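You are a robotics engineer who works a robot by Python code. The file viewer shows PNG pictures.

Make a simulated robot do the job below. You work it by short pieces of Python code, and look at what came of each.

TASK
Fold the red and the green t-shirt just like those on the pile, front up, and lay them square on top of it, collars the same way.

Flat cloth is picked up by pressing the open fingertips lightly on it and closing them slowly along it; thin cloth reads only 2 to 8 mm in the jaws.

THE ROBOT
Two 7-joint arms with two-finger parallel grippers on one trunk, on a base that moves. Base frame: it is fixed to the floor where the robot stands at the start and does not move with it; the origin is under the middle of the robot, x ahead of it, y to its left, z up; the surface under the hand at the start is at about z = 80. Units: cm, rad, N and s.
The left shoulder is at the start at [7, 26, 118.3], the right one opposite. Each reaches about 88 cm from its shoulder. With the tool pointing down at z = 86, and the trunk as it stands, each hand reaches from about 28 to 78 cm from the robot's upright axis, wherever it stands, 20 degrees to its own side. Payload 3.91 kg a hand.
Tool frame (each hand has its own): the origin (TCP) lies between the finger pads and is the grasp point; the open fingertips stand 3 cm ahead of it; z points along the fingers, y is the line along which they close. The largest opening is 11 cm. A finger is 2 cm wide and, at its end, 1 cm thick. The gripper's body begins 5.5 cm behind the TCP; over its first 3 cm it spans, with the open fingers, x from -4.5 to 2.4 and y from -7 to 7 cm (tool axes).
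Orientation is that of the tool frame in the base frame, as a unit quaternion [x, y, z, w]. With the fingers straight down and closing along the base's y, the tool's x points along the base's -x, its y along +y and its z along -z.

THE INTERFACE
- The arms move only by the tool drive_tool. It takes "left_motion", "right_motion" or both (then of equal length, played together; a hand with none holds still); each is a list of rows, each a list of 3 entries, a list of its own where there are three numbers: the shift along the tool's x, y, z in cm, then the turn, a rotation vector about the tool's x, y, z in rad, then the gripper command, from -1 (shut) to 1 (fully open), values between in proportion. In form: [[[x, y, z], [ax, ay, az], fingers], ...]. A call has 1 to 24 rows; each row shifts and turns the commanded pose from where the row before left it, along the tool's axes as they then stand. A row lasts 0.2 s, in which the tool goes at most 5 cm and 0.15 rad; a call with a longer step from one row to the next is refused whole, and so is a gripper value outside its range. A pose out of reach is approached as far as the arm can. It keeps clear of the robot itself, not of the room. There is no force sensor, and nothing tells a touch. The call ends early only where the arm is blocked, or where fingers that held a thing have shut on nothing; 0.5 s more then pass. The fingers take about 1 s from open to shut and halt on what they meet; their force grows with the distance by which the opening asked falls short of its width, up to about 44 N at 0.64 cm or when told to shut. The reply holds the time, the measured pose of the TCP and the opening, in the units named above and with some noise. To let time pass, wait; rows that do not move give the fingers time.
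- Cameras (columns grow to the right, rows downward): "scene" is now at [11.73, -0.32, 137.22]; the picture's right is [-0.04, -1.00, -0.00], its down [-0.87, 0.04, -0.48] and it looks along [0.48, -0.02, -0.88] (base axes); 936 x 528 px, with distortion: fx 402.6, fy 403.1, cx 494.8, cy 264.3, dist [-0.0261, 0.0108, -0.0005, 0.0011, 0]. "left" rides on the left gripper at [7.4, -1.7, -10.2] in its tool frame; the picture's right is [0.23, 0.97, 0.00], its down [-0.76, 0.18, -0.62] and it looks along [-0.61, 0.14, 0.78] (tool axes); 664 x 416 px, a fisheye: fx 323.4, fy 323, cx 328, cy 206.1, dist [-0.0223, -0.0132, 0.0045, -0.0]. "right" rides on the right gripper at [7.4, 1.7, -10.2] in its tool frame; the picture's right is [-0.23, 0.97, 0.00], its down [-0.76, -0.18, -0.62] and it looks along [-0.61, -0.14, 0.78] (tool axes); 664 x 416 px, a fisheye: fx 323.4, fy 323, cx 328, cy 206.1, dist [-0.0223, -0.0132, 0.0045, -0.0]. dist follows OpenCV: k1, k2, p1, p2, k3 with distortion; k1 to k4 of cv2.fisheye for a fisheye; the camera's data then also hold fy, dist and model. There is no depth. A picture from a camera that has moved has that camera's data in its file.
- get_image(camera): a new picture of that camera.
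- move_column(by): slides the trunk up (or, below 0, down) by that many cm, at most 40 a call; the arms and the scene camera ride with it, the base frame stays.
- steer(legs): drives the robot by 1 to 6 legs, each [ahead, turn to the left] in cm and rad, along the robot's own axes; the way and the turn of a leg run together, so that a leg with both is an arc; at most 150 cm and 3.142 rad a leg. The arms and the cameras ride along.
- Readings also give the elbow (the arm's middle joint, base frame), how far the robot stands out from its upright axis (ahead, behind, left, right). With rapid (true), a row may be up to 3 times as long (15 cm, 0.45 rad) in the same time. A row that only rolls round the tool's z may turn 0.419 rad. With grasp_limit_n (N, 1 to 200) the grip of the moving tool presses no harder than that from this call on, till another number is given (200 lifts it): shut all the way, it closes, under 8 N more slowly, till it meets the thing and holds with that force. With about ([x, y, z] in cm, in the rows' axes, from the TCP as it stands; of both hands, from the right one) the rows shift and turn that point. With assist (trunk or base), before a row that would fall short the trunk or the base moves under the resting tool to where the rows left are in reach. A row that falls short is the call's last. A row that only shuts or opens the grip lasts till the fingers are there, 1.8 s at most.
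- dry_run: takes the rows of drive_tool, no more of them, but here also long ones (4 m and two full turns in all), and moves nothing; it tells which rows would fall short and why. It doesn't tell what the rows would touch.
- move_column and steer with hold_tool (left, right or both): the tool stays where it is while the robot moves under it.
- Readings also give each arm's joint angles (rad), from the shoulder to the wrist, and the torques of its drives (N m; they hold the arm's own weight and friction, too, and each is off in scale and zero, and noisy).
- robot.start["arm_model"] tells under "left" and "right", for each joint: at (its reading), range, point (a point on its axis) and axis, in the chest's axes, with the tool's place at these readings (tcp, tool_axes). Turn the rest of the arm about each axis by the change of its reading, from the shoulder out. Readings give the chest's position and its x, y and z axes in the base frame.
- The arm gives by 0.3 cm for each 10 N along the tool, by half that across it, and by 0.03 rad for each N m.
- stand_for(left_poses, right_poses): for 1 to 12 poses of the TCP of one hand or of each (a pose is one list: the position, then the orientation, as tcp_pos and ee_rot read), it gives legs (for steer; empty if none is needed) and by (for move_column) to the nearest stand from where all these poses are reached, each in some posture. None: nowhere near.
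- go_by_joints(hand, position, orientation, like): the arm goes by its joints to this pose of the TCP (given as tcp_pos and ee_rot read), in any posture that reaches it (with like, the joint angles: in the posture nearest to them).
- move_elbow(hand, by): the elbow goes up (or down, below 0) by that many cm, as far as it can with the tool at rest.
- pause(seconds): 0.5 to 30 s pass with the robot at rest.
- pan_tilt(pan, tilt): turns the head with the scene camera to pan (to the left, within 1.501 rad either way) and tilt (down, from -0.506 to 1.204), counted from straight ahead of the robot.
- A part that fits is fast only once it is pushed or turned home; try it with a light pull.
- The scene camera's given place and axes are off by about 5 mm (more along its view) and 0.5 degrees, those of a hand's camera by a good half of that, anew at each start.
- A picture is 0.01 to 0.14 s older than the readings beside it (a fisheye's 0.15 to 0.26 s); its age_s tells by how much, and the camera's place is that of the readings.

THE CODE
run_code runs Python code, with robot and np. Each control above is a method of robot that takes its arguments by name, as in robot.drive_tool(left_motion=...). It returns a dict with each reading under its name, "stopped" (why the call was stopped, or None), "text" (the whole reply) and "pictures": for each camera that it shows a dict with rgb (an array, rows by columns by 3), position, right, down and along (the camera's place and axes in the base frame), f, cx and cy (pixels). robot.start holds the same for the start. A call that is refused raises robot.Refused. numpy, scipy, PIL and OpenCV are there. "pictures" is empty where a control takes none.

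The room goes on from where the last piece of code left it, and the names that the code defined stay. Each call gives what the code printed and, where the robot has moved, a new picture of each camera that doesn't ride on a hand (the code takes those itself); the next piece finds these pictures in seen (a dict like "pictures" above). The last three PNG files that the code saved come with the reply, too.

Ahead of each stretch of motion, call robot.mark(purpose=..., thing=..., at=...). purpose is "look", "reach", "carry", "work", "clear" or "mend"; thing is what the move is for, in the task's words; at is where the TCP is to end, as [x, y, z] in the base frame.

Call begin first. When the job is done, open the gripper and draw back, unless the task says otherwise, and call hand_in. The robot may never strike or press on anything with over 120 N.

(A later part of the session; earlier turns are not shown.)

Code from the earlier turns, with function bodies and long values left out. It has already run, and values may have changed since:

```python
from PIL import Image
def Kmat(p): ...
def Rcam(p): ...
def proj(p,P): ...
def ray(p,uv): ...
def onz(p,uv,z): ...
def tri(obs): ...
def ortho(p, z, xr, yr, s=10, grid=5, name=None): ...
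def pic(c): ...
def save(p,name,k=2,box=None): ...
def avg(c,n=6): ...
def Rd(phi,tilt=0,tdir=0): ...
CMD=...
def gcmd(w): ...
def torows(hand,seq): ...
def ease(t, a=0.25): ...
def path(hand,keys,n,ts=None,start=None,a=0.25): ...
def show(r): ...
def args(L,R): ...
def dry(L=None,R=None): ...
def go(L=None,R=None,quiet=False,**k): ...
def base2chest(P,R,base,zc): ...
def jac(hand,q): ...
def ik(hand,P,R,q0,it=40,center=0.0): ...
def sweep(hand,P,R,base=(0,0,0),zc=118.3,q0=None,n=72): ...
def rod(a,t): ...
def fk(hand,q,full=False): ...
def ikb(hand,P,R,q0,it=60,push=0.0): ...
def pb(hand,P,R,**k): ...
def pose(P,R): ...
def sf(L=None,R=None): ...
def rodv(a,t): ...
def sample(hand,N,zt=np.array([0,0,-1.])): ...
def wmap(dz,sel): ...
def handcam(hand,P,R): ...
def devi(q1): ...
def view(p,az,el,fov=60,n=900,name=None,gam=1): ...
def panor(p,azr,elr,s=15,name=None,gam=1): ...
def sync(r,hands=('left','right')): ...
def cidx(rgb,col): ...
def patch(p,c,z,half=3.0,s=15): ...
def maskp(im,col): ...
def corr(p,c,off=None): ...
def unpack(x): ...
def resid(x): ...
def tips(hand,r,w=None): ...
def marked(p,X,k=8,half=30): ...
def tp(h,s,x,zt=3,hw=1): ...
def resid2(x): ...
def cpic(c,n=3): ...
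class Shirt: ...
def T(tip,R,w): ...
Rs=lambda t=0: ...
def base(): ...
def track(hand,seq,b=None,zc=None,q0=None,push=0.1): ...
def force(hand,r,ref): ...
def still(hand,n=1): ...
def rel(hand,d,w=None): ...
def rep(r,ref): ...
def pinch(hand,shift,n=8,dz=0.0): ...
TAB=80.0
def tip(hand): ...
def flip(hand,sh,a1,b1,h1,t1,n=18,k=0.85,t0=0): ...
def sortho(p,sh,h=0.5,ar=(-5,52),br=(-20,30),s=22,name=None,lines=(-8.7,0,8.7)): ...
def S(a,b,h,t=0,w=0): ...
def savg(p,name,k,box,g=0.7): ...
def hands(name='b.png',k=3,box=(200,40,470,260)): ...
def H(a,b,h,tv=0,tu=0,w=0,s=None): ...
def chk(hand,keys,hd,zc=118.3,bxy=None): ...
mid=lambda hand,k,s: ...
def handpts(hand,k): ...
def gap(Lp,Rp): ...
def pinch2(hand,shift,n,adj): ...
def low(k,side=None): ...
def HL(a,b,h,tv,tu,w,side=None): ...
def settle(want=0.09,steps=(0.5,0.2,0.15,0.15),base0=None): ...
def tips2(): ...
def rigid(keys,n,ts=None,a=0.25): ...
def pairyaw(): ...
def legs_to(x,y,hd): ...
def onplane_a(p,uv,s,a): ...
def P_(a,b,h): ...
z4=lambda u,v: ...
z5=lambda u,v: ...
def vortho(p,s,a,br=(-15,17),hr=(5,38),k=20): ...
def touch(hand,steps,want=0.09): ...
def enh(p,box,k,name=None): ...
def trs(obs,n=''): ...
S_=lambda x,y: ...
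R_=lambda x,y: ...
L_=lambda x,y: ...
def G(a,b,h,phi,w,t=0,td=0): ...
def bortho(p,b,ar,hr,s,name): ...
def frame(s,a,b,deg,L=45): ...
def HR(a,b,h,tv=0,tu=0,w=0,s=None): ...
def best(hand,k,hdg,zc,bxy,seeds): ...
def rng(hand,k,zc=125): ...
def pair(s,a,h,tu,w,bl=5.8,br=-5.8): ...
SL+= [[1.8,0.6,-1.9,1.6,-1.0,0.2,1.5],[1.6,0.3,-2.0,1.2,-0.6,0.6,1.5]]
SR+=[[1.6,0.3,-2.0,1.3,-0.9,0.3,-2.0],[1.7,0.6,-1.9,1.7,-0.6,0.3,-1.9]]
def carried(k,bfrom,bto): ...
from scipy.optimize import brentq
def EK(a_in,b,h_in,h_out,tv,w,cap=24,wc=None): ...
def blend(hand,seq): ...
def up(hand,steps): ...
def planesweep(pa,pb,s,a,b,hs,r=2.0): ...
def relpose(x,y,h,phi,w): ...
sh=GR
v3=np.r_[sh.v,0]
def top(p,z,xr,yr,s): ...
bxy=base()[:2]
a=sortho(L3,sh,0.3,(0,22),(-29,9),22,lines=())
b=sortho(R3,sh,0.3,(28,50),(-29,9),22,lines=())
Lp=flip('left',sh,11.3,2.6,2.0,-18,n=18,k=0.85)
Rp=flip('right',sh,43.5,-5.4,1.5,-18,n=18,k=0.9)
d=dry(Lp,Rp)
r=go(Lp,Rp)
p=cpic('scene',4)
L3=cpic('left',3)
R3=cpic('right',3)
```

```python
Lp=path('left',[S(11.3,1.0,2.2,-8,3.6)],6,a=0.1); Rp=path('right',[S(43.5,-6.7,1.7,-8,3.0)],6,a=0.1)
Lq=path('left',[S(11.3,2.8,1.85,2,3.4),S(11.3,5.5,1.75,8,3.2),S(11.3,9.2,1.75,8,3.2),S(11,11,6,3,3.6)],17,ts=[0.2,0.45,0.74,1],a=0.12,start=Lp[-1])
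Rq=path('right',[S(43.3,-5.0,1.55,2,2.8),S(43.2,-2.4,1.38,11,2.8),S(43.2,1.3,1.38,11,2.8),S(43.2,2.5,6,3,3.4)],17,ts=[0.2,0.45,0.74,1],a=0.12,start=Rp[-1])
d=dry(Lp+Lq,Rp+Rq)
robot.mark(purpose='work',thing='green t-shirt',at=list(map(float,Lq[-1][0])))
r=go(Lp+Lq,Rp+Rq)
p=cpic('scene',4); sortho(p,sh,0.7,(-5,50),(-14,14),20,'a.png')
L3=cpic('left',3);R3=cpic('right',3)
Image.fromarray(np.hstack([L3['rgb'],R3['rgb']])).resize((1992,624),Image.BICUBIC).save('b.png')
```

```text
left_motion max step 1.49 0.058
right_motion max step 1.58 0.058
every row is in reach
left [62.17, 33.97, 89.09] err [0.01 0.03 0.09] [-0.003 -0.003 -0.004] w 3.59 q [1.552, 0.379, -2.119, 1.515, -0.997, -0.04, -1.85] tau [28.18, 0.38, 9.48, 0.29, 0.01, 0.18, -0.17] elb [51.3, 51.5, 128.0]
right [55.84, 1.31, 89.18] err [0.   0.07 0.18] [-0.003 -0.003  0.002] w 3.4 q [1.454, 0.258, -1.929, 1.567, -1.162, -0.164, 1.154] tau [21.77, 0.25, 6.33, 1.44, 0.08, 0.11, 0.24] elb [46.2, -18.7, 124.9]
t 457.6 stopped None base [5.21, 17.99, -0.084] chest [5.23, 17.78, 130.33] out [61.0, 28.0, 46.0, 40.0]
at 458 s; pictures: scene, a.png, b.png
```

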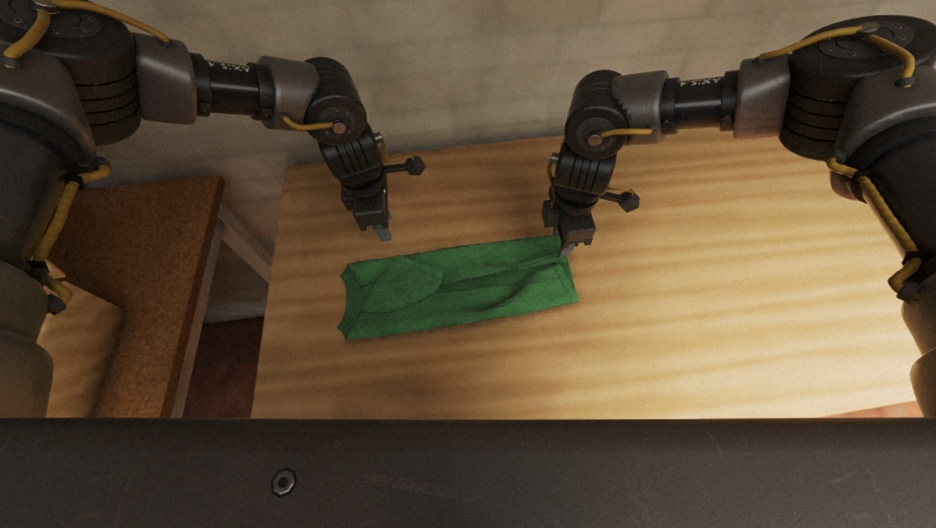

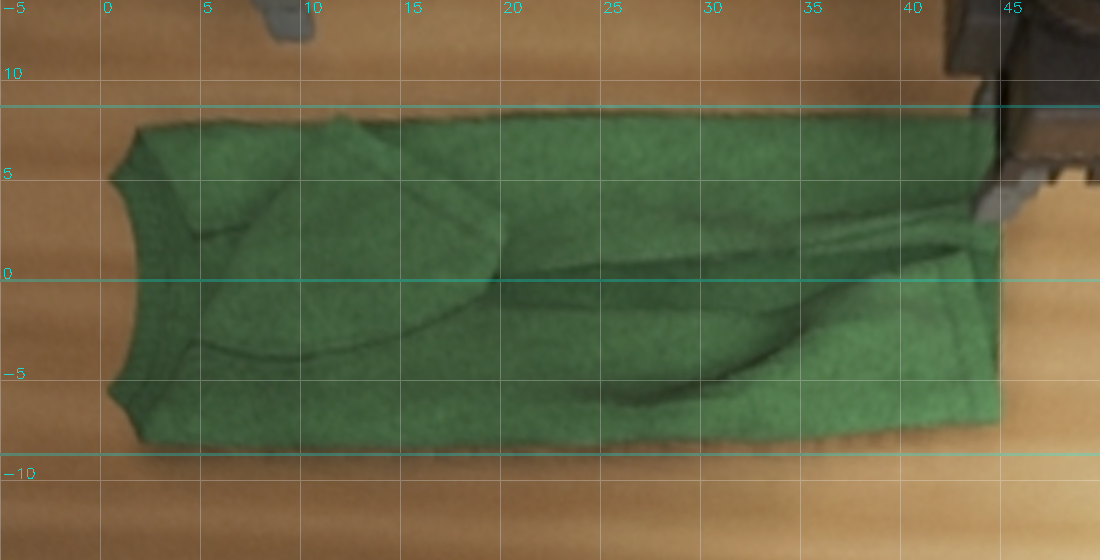

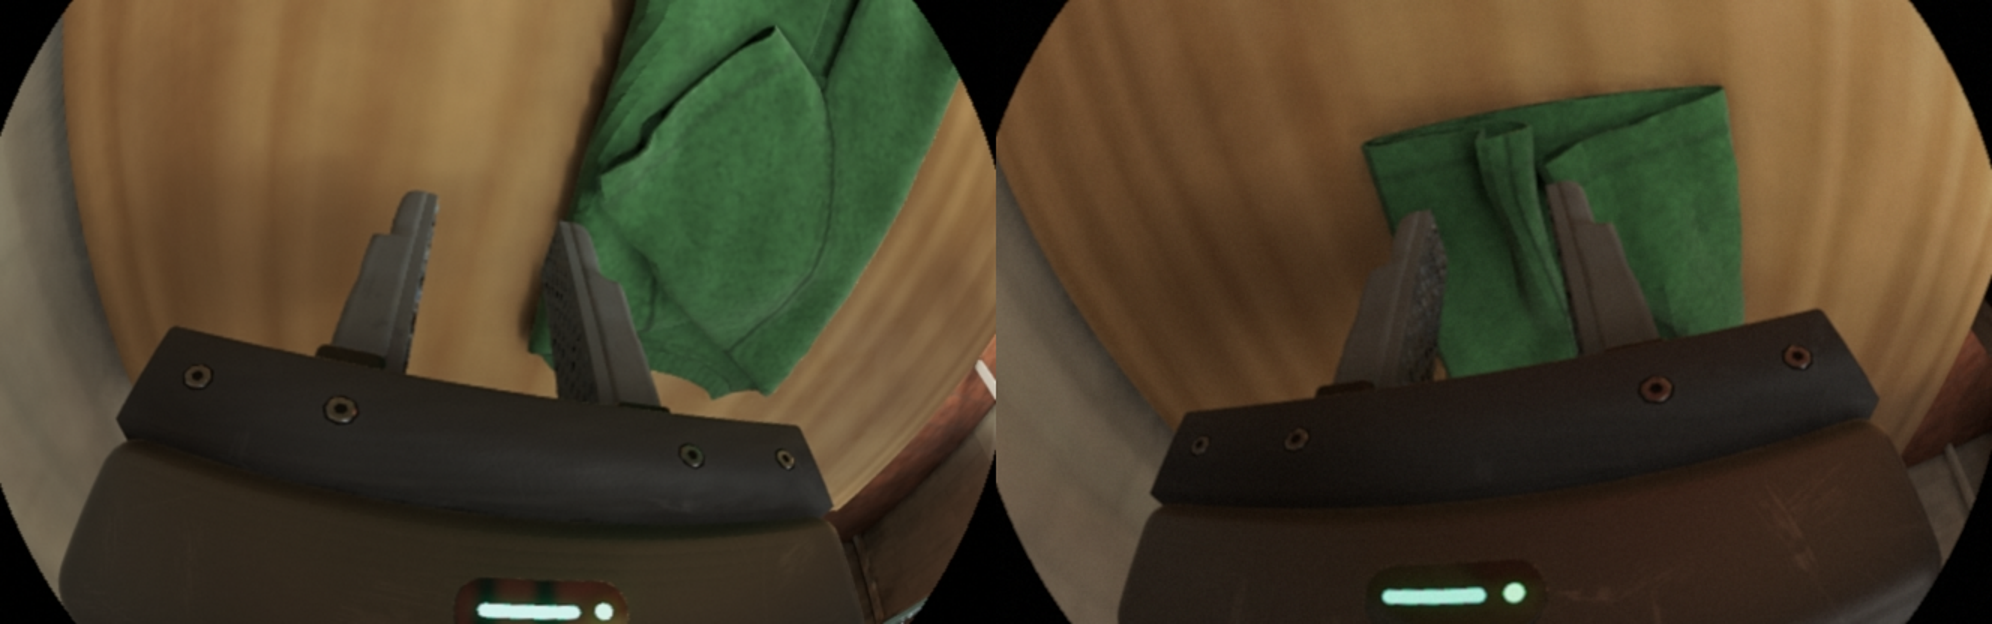

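```python
def EK2(a_in,b,h_in,h_out,tv,w,cap=16,wc=None):
    "as EK, mirrored: the inner finger is the one toward the hem"
    f=lambda th:(lambda k:low(k,1)-low(k,-1))(H(0,b,0,tv,th,w))-(h_in-h_out)
    th=cap if f(cap)<0 else brentq(f,-20,cap)
    k=H(0,b,0,tv,th,w)
    return H(a_in-w/2*np.cos(np.radians(th)),b,h_in-low(k,1),tv,th,w if wc is None else wc)
TL,TR=-5,11
print(gap([EK2(5.4,6.8,0.45,0,TL,5)],[EK2(5.4,-7.2,0.45,0,TR,5)]))
for zc in (119,124,130):
    for hdg in (20,24,28,32):
        print(zc,hdg,'L',best('left',EK2(5.4,6.8,0.45,0,TL,5),hdg,zc,bxy,SL),best('left',EK2(5.4,6.8,0.45,0,TL,0.6),hdg,zc,bxy,SL),'R',best('right',EK2(5.4,-7.2,0.45,0,TR,5),hdg,zc,bxy,SR),best('right',EK2(5.4,-7.2,0.45,0,TR,0.6),hdg,zc,bxy,SR),best('right',EK2(5.4,-7.2,0.45,0,TR,0.6,cap=10),hdg,zc,bxy,SR))
    for hdg in (-12,-16,-20,-24):
        print(zc,hdg,'end',best('left',H(39,6.8,2,TL,-12),hdg,zc,bxy,SL),best('left',H(47,6.8,2,TL,0),hdg,zc,bxy,SL),best('left',H(41,5.8,0.7,-9,-24),hdg,zc,bxy,SL),'R',best('right',H(32,-7.2,12,TR,0),hdg,zc,bxy,SR))
```

```text
3.6
119 20 L 0.0/0.37j2 0.0/0.45j2 R 0.0/0.00j2 4.3/0.00j2 0.8/0.00j2
119 24 L 0.0/0.24j2 0.0/0.33j2 R 0.0/0.07j2 1.3/0.00j2 0.0/0.04j2
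119 28 L 0.0/0.10j2 0.0/0.19j2 R 0.0/0.13j2 0.0/0.03j2 0.0/0.10j2
119 32 L 2.7/0.00j2 0.0/0.05j2 R 0.0/0.19j2 0.0/0.10j2 0.0/0.17j2
119 -12 end 1.0/0.00j2 4.2/0.00j2 22.7/0.00j2 R 0.0/0.27j2
119 -16 end 0.0/0.13j2 0.0/0.08j2 18.9/0.00j2 R 0.0/0.21j2
119 -20 end 0.0/0.26j2 0.0/0.22j2 14.1/0.00j2 R 0.0/0.16j2
119 -24 end 0.0/0.30j5 0.0/0.34j2 6.8/0.00j3 R 0.0/0.11j2
124 20 L 0.0/0.34j2 0.0/0.42j2 R 0.0/0.00j2 5.0/0.00j2 1.0/0.00j2
124 24 L 0.0/0.21j2 0.0/0.29j2 R 0.0/0.07j2 1.6/0.00j2 0.0/0.04j2
124 28 L 0.0/0.05j2 0.0/0.14j2 R 0.0/0.13j2 0.0/0.02j2 0.0/0.10j2
124 32 L 5.2/0.00j2 0.1/0.00j2 R 0.0/0.19j2 0.0/0.09j2 0.0/0.16j2
124 -12 end 3.6/0.00j2 6.1/0.00j2 27.3/0.00j2 R 0.0/0.25j2
124 -16 end 0.0/0.10j2 0.0/0.03j2 23.3/0.00j2 R 0.0/0.20j2
124 -20 end 0.0/0.23j2 0.0/0.19j2 18.8/0.00j2 R 0.0/0.15j2
124 -24 end 0.0/0.30j5 0.0/0.32j2 12.7/0.00j2 R 0.0/0.09j2
130 20 L 0.0/0.28j2 0.0/0.36j2 R 0.0/0.01j2 6.1/0.00j2 1.0/0.00j2
130 24 L 0.0/0.12j2 0.0/0.20j2 R 0.0/0.07j2 2.1/0.00j2 0.0/0.04j2
130 28 L 1.8/0.00j2 0.0/0.05j2 R 0.0/0.14j2 0.0/0.02j2 0.0/0.10j2
130 32 L 11.1/0.00j2 5.9/0.00j2 R 0.0/0.20j2 0.0/0.09j2 0.0/0.17j2
130 -12 end 8.7/0.00j2 11.3/0.00j2 29.8/0.00j2 R 0.0/0.24j2
130 -16 end 0.0/0.01j2 2.5/0.00j2 30.7/0.00j2 R 0.0/0.19j2
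130 -20 end 0.0/0.18j2 0.0/0.10j2 25.9/0.00j2 R 0.0/0.14j2
130 -24 end 0.0/0.29j5 0.0/0.27j2 20.8/0.00j2 R 0.0/0.09j2
at 458 s; pictures: none, as the robot has not moved
```

```python
b_now=base(); b_to=(b_now[0],b_now[1],np.radians(26.5))
l=H(2.3,7.6,14.5,TL,4,5.4); rr=H(3.0,-7.8,14.5,TR,4,5.4)
Lp=path('left',[carried(l,b_to,b_now)],16); Rp=path('right',[carried(rr,b_to,b_now)],16)
print(gap(Lp,Rp)); d=dry(Lp,Rp)
robot.mark(purpose='reach',thing='green t-shirt',at=list(map(float,H(2.7,6.8,0.3,TL,4,5.4)[0])))
if 'every row' in d['text']:
    r=go(Lp,Rp)
    r=robot.steer(legs=[[0,float(b_to[2]-base()[2])]]); sync(r); show(r); hd=np.degrees(base()[2]); bxy=base()[:2]
    if not r['stopped']:
        r=robot.move_column(by=-8); sync(r); show(r)
    print([np.round(np.r_[sh.ab(t),t[2]-TAB],1) for t in tips2()])
    L3=cpic('left',3);R3=cpic('right',3)
    Image.fromarray(np.hstack([sortho(L3,sh,0.5,(-4,14),(-11,11),30),sortho(R3,sh,0.5,(-4,14),(-11,11),30)])).save('a.png')
```

```text
0.7
left_motion max step 2.02 0.086
right_motion max step 1.67 0.087
every row is in reach
left [63.75, 11.35, 97.62] err [0.02 0.07 0.14] [-0.003  0.001  0.003] w 5.37 q [1.677, -0.253, -2.272, 0.901, -1.023, 0.628, -0.703] tau [30.99, 1.78, 7.15, -1.52, -0.05, 0.33, -0.22] elb [49.3, 28.3, 132.3]
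right [48.98, 18.16, 97.5] err [-0.02  0.02  0.06] [-0.002 -0.004 -0.005] w 5.4 q [1.7, -0.272, -1.995, 1.639, -1.288, -0.007, 0.721] tau [18.52, 2.76, 5.95, 0.23, -0.33, 0.08, 0.22] elb [46.5, 1.1, 133.8]
t 462.2 stopped None base [5.21, 17.99, -0.084] chest [5.23, 17.76, 130.46] out [70.0, 28.0, 33.0, 33.0]
left [58.52, 42.85, 97.64] err [0. 0. 0.] [0. 0. 0.] w 5.37 q [1.77, -0.286, -2.505, 1.021, -0.695, 0.744, -0.447] tau [30.14, 4.02, 6.25, -3.19, 0.0, 0.23, -0.14] elb [37.2, 49.0, 134.9]
right [42.29, 41.0, 97.46] err [0. 0. 0.] [0. 0. 0.] w 5.4 q [1.702, -0.274, -1.993, 1.639, -1.292, -0.002, 0.721] tau [18.63, 2.16, 5.65, -0.1, -0.5, 0.08, 0.24] elb [49.1, 25.1, 133.7]
t 465.5 stopped None base [5.49, 17.92, 0.461] chest [5.19, 17.82, 130.3] out [70.0, 28.0, 33.0, 33.0]
left [58.53, 42.81, 89.76] err [0. 0. 0.] [0. 0. 0.] w 5.37 q [1.768, -0.284, -2.503, 1.019, -0.698, 0.742, -0.449] tau [29.55, 3.23, 5.51, -3.41, 0.09, 0.3, -0.16] elb [37.2, 49.0, 127.0]
right [42.29, 40.92, 89.55] err [0. 0. 0.] [0. 0. 0.] w 5.4 q [1.698, -0.272, -1.991, 1.637, -1.293, -0.005, 0.721] tau [18.56, 2.08, 5.55, -0.27, -0.29, 0.03, 0.19] elb [49.1, 25.1, 125.7]
t 467.1 stopped None base [5.5, 17.92, 0.461] chest [5.17, 17.74, 122.41] out [70.0, 28.0, 33.0, 33.0]
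[array([2.1, 7.6, 6.8]), array([ 2.9, -7.9,  6.6])]
at 467 s; pictures: scene, a.png
```

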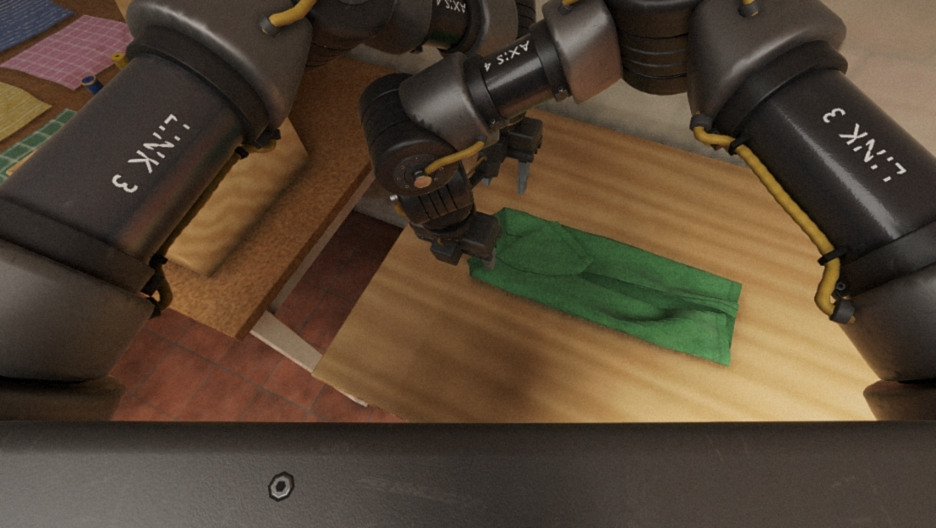

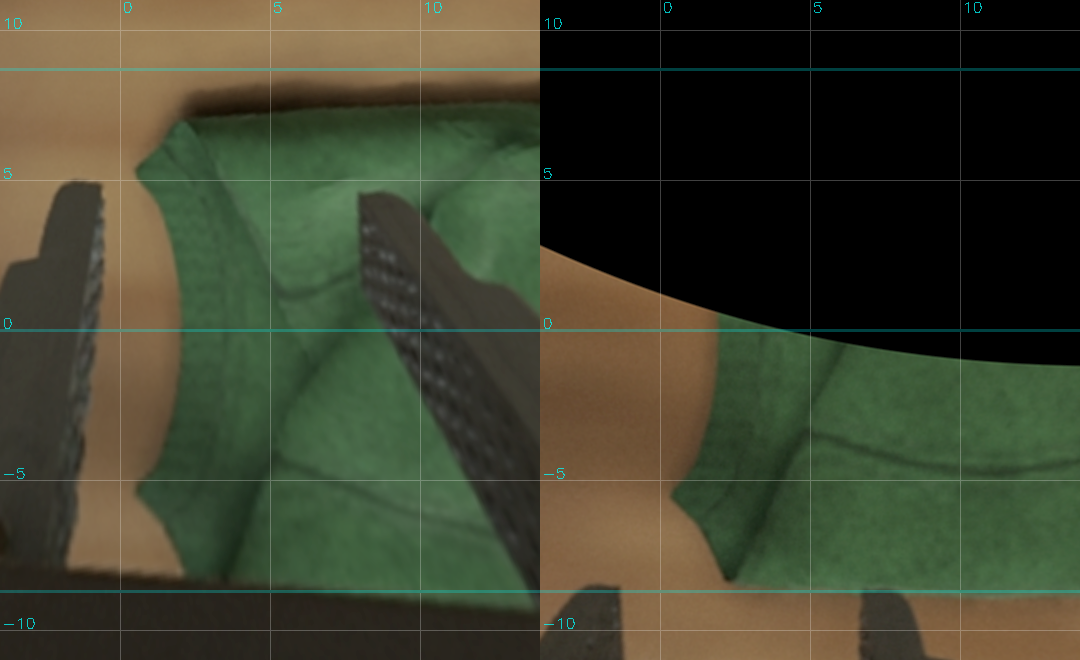

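```python
TL,TR=-6,13
Lp=path('left',[EK2(5.5,6.3,1.5,1.0,TL,5.4),EK2(5.5,6.3,0.45,-0.03,TL,5.4)],8,ts=[0.7,1]); Rp=path('right',[EK2(5.6,-7.2,1.5,1.0,TR,5.0),EK2(5.6,-7.2,0.42,-0.03,TR,5.0)],8,ts=[0.7,1])
wl=np.linspace(5.4,0.6,10)[1:]; wr=np.linspace(5.0,0.6,10)[1:]
Lq=[EK2(5.5,6.3,0.42,-0.06,TL,w,cap=13) for w in wl]+[EK2(5.5,6.3,0.42,-0.06,TL,0.6,cap=13,wc=0)]*2
Rq=[EK2(5.6,-7.2,0.38,-0.06,TR,w,cap=12) for w in wr]+[EK2(5.6,-7.2,0.38,-0.06,TR,0.6,cap=12,wc=0)]*2
g=gap(Lp+Lq,Rp+Rq); print(g); d=dry(Lp+Lq,Rp+Rq)
robot.mark(purpose='reach',thing='green t-shirt',at=list(map(float,Lp[-1][0])))
if 'every row' in d['text'] and g>2.5:
    r=go(Lp,Rp)
    L3=cpic('left',2);R3=cpic('right',2); hands('b.png',2.5,(150,30,520,270))
```

```text
3.8
left_motion max step 1.5 0.035
right_motion max step 1.37 0.032
every row is in reach
left [57.35, 42.06, 83.36] err [-0.02 -0.    0.05] [-0.001  0.    -0.001] w 5.37 q [1.562, -0.281, -2.34, 0.846, -0.946, 0.602, -0.691] tau [28.08, -0.41, 5.58, -2.26, -0.03, 0.15, -0.2] elb [37.4, 48.9, 119.9]
right [42.91, 40.85, 83.39] err [-0.02  0.07  0.03] [0.001 0.003 0.001] w 5.11 q [1.581, -0.305, -2.101, 1.538, -1.236, -0.101, 0.672] tau [18.36, 0.82, 5.11, 0.46, -0.29, 0.1, 0.23] elb [48.4, 25.9, 121.1]
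t 469.0 stopped None base [5.49, 17.92, 0.461] chest [5.16, 17.71, 122.31] out [69.0, 28.0, 33.0, 33.0]
at 469 s; pictures: scene, b.png
```

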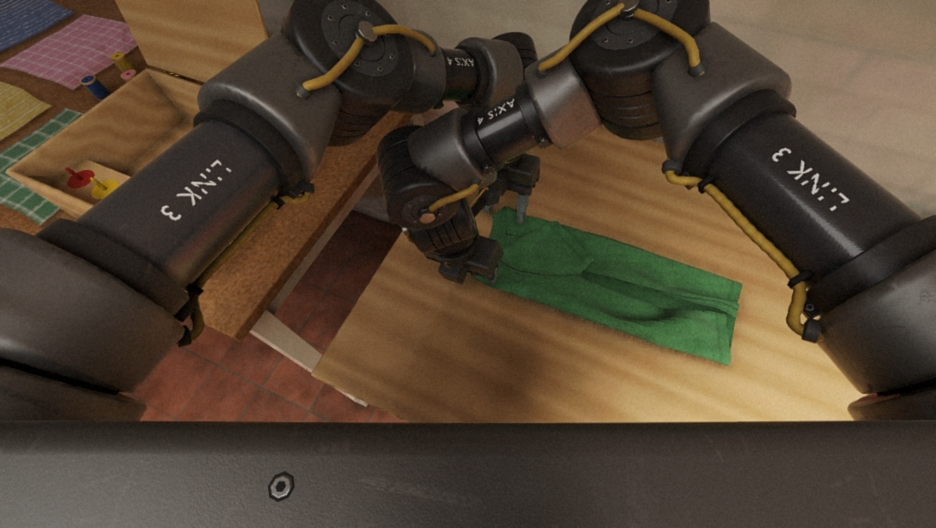

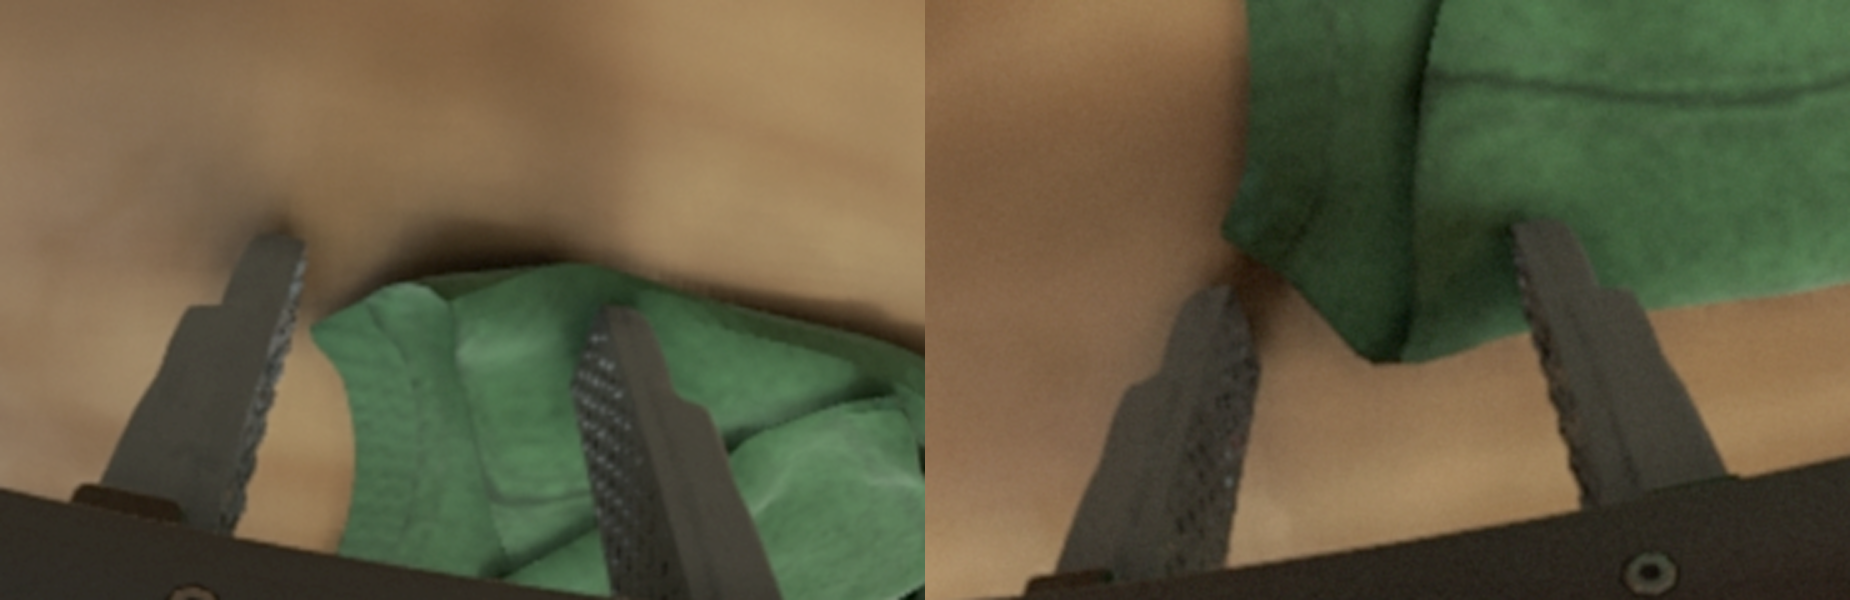

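```python
dn=lambda seq,d:[(k[0]-[0,0,d],k[1],k[2]) for k in seq]
Lq=dn([Lp[-1]],0.1)+dn(Lq,0.07); Rq=dn([Rp[-1]],0.12)+dn(Rq,0.08)
r=go(Lq,Rq)
L3=cpic('left',2);R3=cpic('right',2); hands('b.png',2.5,(150,30,520,270))
```

```text
left [57.42, 39.97, 83.42] err [-0.08 -0.14  0.15] [-0.011  0.003 -0.005] w 0.52 q [1.527, -0.222, -2.222, 0.846, -0.927, 0.616, -0.747] tau [25.31, 0.33, 4.64, -0.85, -0.34, -0.02, -0.13] elb [37.0, 50.8, 118.8]
right [43.09, 38.96, 83.36] err [ 0.03 -0.01  0.06] [-0.004 -0.002 -0.   ] w 0.48 q [1.576, -0.351, -2.128, 1.478, -1.321, 0.003, 0.639] tau [16.86, 0.07, 4.69, 0.7, 0.06, 0.33, 0.19] elb [47.2, 27.0, 120.9]
t 472.4 stopped None base [5.5, 17.92, 0.461] chest [5.11, 17.7, 122.3] out [68.0, 28.0, 33.0, 33.0]
at 472 s; pictures: scene, b.png
```

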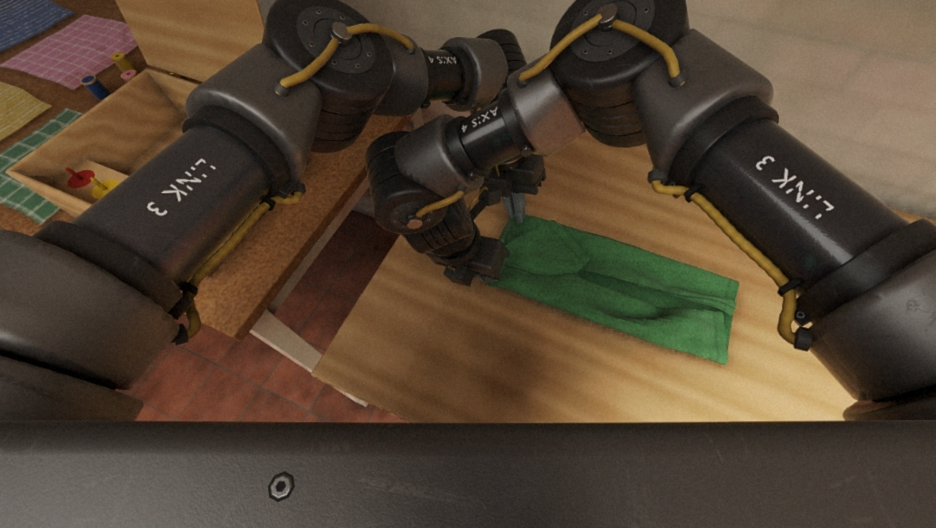

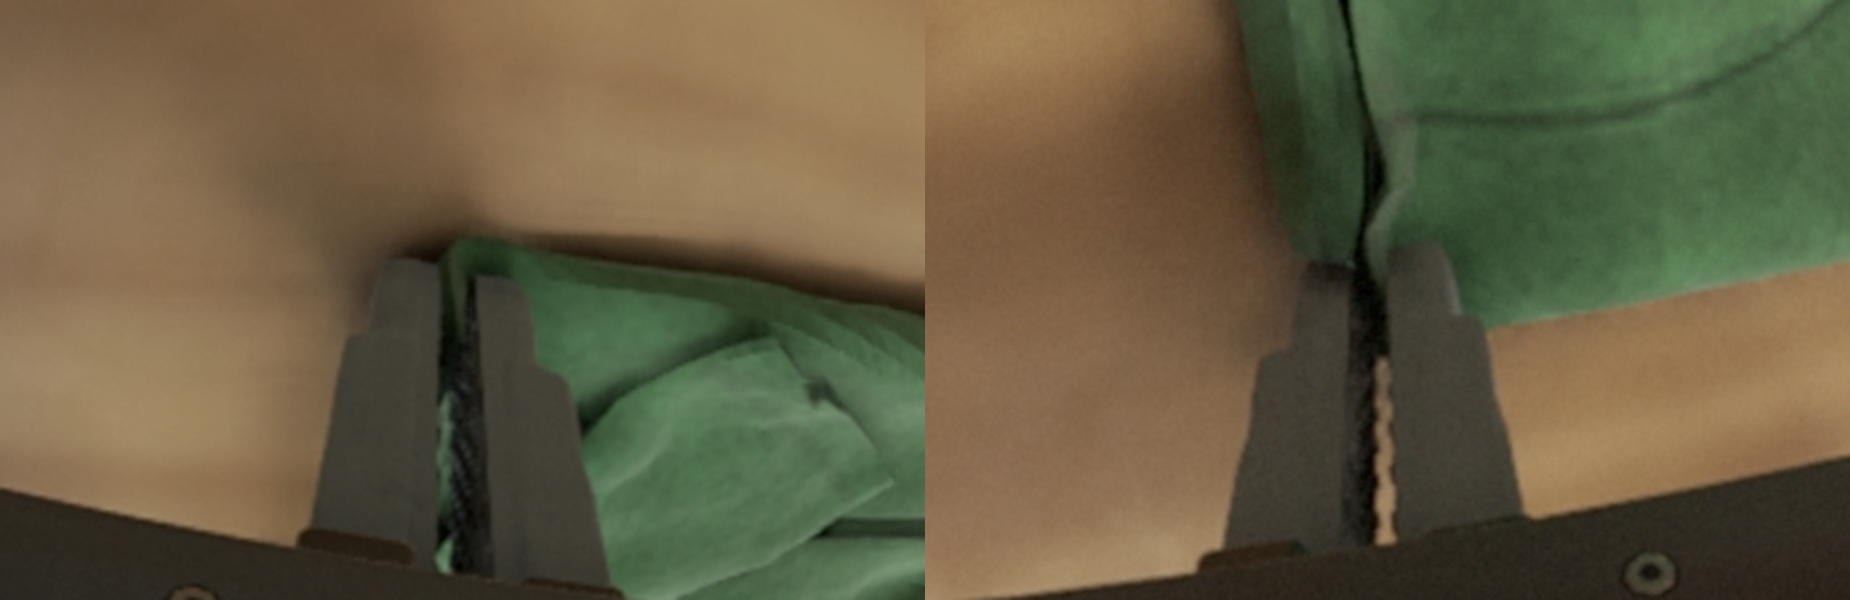

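```python
Lp,Rp=rigid([(sh.w(7,-0.45,6.5),6,0),(sh.w(12,-0.5,13.5),12,0)],12)
print(chk('left',Lp[::2],hd,122.3,bxy)); print(chk('right',Rp[::2],hd,122.3,bxy)); d=dry(Lp,Rp)
robot.mark(purpose='work',thing='green t-shirt',at=list(map(float,sh.w(32,0,16.5))))
if 'every row' in d['text']:
    r=go(Lp,Rp)
    L3=cpic('left',2);R3=cpic('right',2)
    Image.fromarray(np.hstack([L3['rgb'],R3['rgb']])).resize((1992,624),Image.BICUBIC).save('a.png')
    if r['left_gripper_width']>0.2 and r['right_gripper_width']>0.2 and not r['stopped']:
        r=robot.steer(legs=[[0,float(np.radians(-23))]]); sync(r); show(r)
        r=robot.steer(legs=[[0,float(np.radians(-19)-base()[2])]],hold_tool='both'); sync(r); show(r)
        hd=np.degrees(base()[2]); bxy=base()[:2]
        print([np.round(np.r_[sh.ab(t),t[2]-TAB],1) for t in tips2()],pairyaw()+90-sh.av)
        p=cpic('scene',3); sortho(p,sh,0.8,(10,52),(-14,14),24,'c.png')
        L3=cpic('left',2);R3=cpic('right',2)
        Image.fromarray(np.hstack([L3['rgb'],R3['rgb']])).resize((1992,624),Image.BICUBIC).save('b.png')
```

```text
0.0/0.19j2 0.0/0.22j2 0.0/0.24j2 0.0/0.25j2 0.0/0.23j2 0.0/0.22j2
0.0/0.04j2 0.0/0.06j2 0.0/0.09j2 0.0/0.13j2 0.0/0.18j2 0.0/0.21j2
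left_motion max step 1.62 0.027
right_motion max step 1.79 0.027
every row is in reach
left [57.55, 34.86, 96.28] err [ 0.05  0.06 -0.09] [-0.004  0.004 -0.   ] w 0.48 q [1.737, -0.187, -1.951, 1.082, -1.101, 0.531, -0.408] tau [28.6, 3.36, 8.77, -1.27, 0.25, 0.44, -0.16] elb [36.7, 51.6, 127.2]
right [43.7, 30.75, 96.31] err [ 0.09  0.06 -0.09] [ 0.     0.004 -0.   ] w 0.44 q [1.962, -0.15, -2.032, 2.08, -1.244, 0.086, 0.735] tau [17.22, 4.07, 4.9, -0.03, -0.52, 0.33, 0.16] elb [50.4, 20.7, 135.1]
t 475.1 stopped None base [5.49, 17.92, 0.461] chest [5.22, 17.77, 122.3] out [66.0, 28.0, 33.0, 32.0]
left [60.06, 13.32, 96.21] err [0. 0. 0.] [0. 0. 0.] w 0.48 q [1.737, -0.183, -1.95, 1.093, -1.098, 0.522, -0.41] tau [29.55, 2.71, 9.4, -1.68, 0.15, 0.35, -0.15] elb [47.4, 37.0, 127.2]
right [45.74, 14.82, 96.31] err [0. 0. 0.] [0. 0. 0.] w 0.44 q [1.962, -0.154, -2.032, 2.084, -1.246, 0.08, 0.742] tau [17.18, 4.58, 4.46, -0.02, -0.55, 0.19, 0.25] elb [48.0, 3.2, 135.1]
t 477.2 stopped None base [5.31, 18.19, 0.07] chest [5.25, 17.67, 122.3] out [66.0, 28.0, 33.0, 33.0]
left [60.06, 13.67, 96.25] err [0. 0. 0.] [0. 0. 0.] w 0.48 q [1.721, 0.23, -1.855, 1.501, -1.124, 0.314, -0.209] tau [28.72, 0.07, 10.86, -0.18, 0.25, 0.26, -0.31] elb [54.4, 41.1, 127.1]
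right [45.78, 15.06, 96.28] err [0. 0. 0.] [0. 0. 0.] w 0.44 q [1.96, -0.368, -1.983, 1.826, -1.246, 0.12, 0.475] tau [16.56, 5.88, 4.73, -0.75, -0.64, 0.1, 0.26] elb [42.0, 1.2, 134.2]
t 480.3 stopped None base [5.46, 17.75, -0.185] chest [5.25, 17.72, 122.3] out [66.0, 28.0, 39.0, 33.0]
[array([31.7,  7. , 13.3]), array([29.5, -6.2, 13.4])] -9.662813007208968
at 481 s; pictures: scene, a.png, c.png, b.png
```

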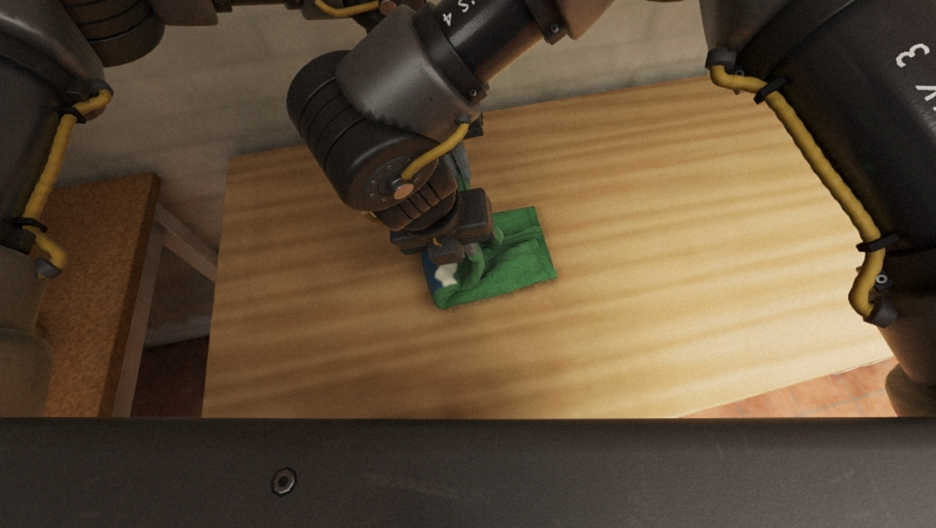

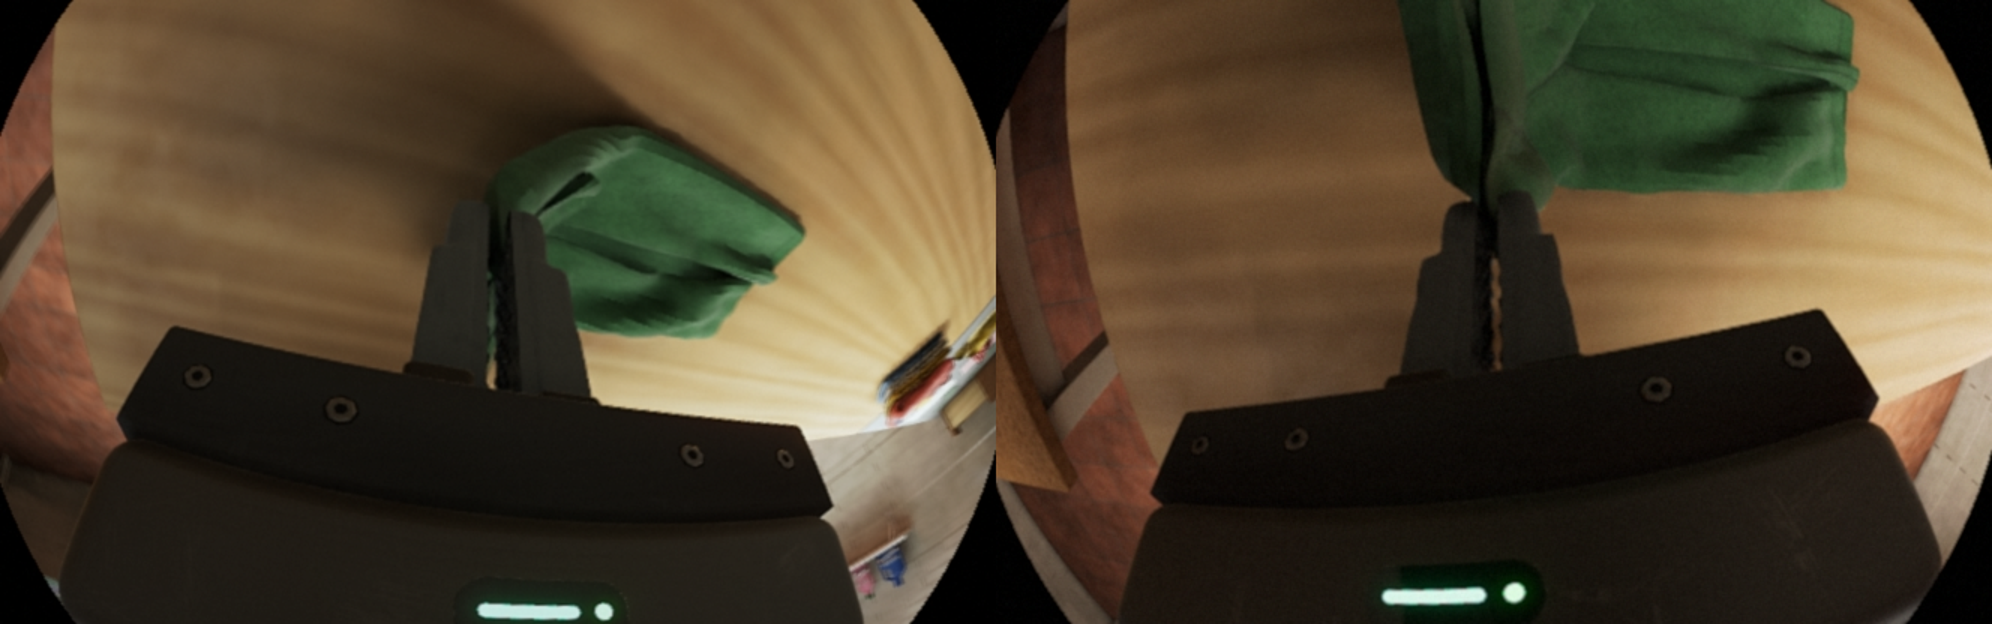

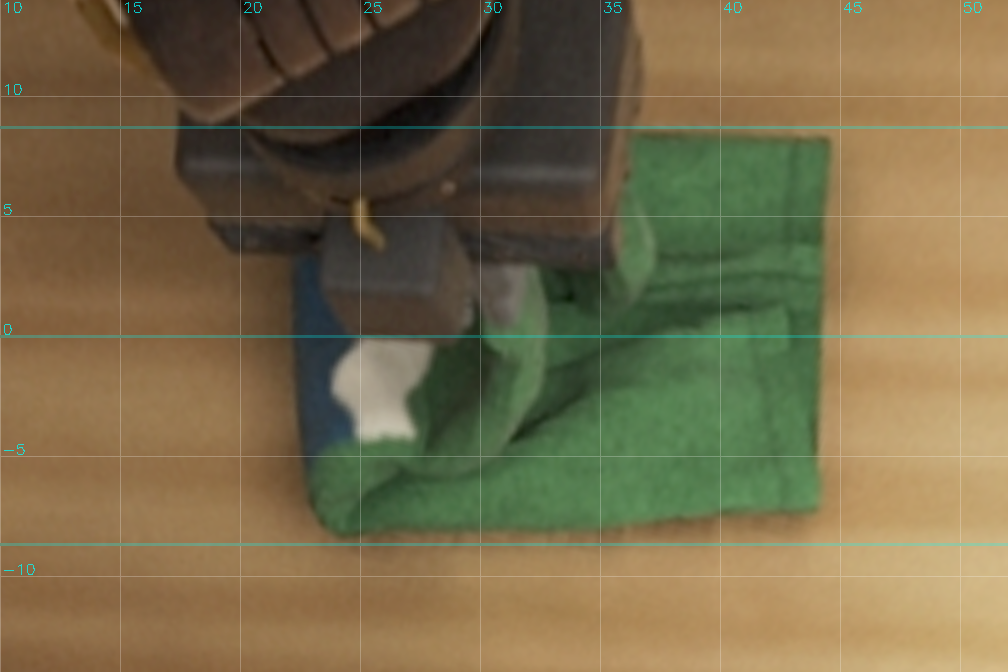

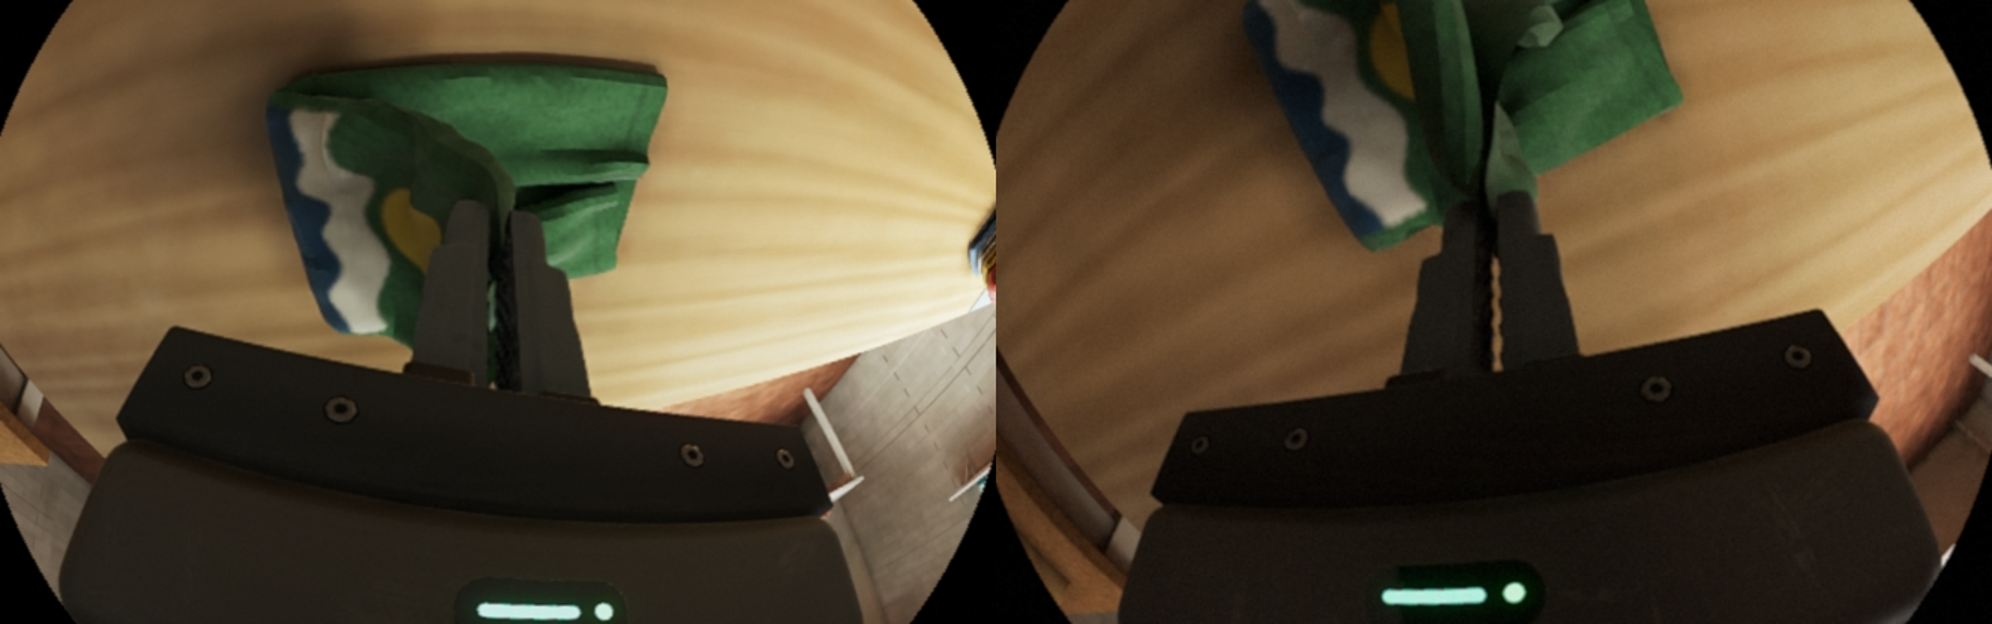

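```python
print(r['stopped'])
for tu in (0,-5,-10):
    Lp=path('left',[H(35.6,7.0,8.5,TL,(12+tu)/2,0),H(39.0,6.85,2.3,TL,tu,0)],12); Rp=path('right',[H(34.6,-6.5,8.6,TR,(12+tu)/2,0),H(38.9,-6.65,2.3,TR,tu,0)],12)
    print(tu,chk('left',Lp[1::2],hd,122.3,bxy),'|',chk('right',Rp[1::2],hd,122.3,bxy),gap(Lp,Rp))
for hdg in (-24,-28,-32,-36):
    print(hdg,best('right',H(38.9,-6.65,2.3,TR,-5),hdg,122.3,bxy,SR),best('right',H(37,-6.65,2.3,TR,-5),hdg,122.3,bxy,SR),best('left',H(47,6.8,2,TL,0),hdg,122.3,bxy,SL),best('left',H(40.5,6,0.7,-7,-24),hdg,122.3,bxy,SL),best('left',H(40.5,6,0.7,-7,-20),hdg,122.3,bxy,SL),best('right',H(43,-6,0.7,14,-8),hdg,122.3,bxy,SR))
```

```text
None
0 0.0/0.51j5 0.0/0.49j5 0.0/0.40j2 0.0/0.31j2 0.0/0.22j2 0.0/0.19j2 | 0.0/0.06j2 0.0/0.14j2 0.0/0.23j2 0.0/0.32j2 0.0/0.40j5 0.0/0.40j5 3.6
-5 0.0/0.51j5 0.0/0.47j2 0.0/0.36j2 0.0/0.25j2 0.0/0.13j2 0.0/0.08j2 | 0.0/0.06j2 0.0/0.16j2 0.0/0.27j2 0.0/0.38j2 0.0/0.44j5 0.0/0.45j5 3.6
-10 0.0/0.51j5 0.0/0.45j2 0.0/0.32j2 0.0/0.18j2 0.0/0.01j2 3.1/0.00j2 | 0.0/0.07j2 0.0/0.18j2 0.0/0.32j2 0.0/0.44j4 0.0/0.45j4 0.0/0.46j4 3.6
-24 0.0/0.33j2 0.0/0.29j2 0.0/0.33j2 6.4/0.00j3 0.0/0.12j3 0.0/0.49j2
-28 0.0/0.28j2 0.0/0.23j2 0.0/0.41j5 0.0/0.09j3 0.0/0.21j5 0.0/0.42j2
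-32 0.0/0.22j2 0.0/0.18j2 0.0/0.42j5 0.0/0.17j3 0.0/0.24j5 0.0/0.35j2
-36 0.0/0.16j2 0.0/0.12j2 0.0/0.43j5 0.0/0.21j5 0.0/0.26j5 0.0/0.28j2
at 481 s; pictures: none, as the robot has not moved
```

```python
tu=-4
Lp=path('left',[H(35.6,7.0,8.5,TL,4,0),H(39.0,6.85,2.3,TL,tu,0)],12); Rp=path('right',[H(34.6,-6.5,8.6,TR,4,0),H(38.9,-6.65,2.3,TR,tu,0)],12)
d=dry(Lp,Rp)
robot.mark(purpose='work',thing='green t-shirt',at=list(map(float,Lp[-1][0])))
if 'every row' in d['text']:
    r=go(Lp,Rp)
    p=cpic('scene',3); sortho(p,sh,1.8,(15,50),(-14,14),24,'a.png')
    r=robot.steer(legs=[[0,float(np.radians(-32)-base()[2])]],hold_tool='both'); sync(r); show(r)
    hd=np.degrees(base()[2]); bxy=base()[:2]
    print([np.round(np.r_[sh.ab(t),t[2]-TAB],1) for t in tips2()])
    L3=cpic('left',2);R3=cpic('right',2)
    Image.fromarray(np.hstack([L3['rgb'],R3['rgb']])).resize((1992,624),Image.BICUBIC).save('b.png')
    p=cpic('scene',3)
    Image.fromarray(np.hstack([sortho(p,sh,1.8,(18,48),(-12,12),20),sortho(L3,sh,1.5,(18,48),(-12,12),20),sortho(R3,sh,1.5,(18,48),(-12,12),20)])).save('c.png')
```

```text
left_motion max step 1.53 0.059
right_motion max step 1.71 0.052
every row is in reach
left [60.37, 5.59, 85.34] err [-0.01  0.04  0.06] [-0.002 -0.001 -0.001] w 0.48 q [1.529, -0.307, -2.145, 0.763, -1.225, 0.454, -0.195] tau [29.12, 0.34, 7.39, -1.72, -0.04, 0.11, -0.07] elb [48.9, 22.1, 119.5]
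right [45.92, 4.71, 85.25] err [0.   0.03 0.03] [-0.001  0.002 -0.001] w 0.44 q [1.674, 0.077, -2.192, 2.04, -0.911, -0.398, 0.052] tau [18.47, 1.49, 4.87, 1.75, 0.19, 0.21, 0.19] elb [44.7, -16.2, 124.8]
t 483.8 stopped None base [5.46, 17.75, -0.185] chest [5.23, 17.75, 122.7] out [67.0, 28.0, 33.0, 34.0]
left [60.52, 5.93, 85.34] err [0. 0. 0.] [0. 0. 0.] w 0.48 q [1.548, 0.351, -1.953, 1.463, -1.229, 0.136, 0.166] tau [29.56, 0.53, 9.45, 0.12, -0.36, 0.24, -0.17] elb [61.2, 26.1, 120.7]
right [46.03, 4.98, 85.29] err [0. 0. 0.] [0. 0. 0.] w 0.44 q [1.646, -0.26, -2.11, 1.684, -0.883, -0.185, -0.269] tau [17.7, 1.41, 6.03, 0.55, 0.5, 0.23, 0.17] elb [34.7, -16.2, 123.8]
t 488.3 stopped None base [5.27, 17.76, -0.543] chest [5.24, 17.77, 122.68] out [62.0, 28.0, 44.0, 33.0]
[array([38.6,  7. ,  2.4]), array([38.6, -6.5,  2.4])]
at 490 s; pictures: scene, a.png, b.png, c.png
```

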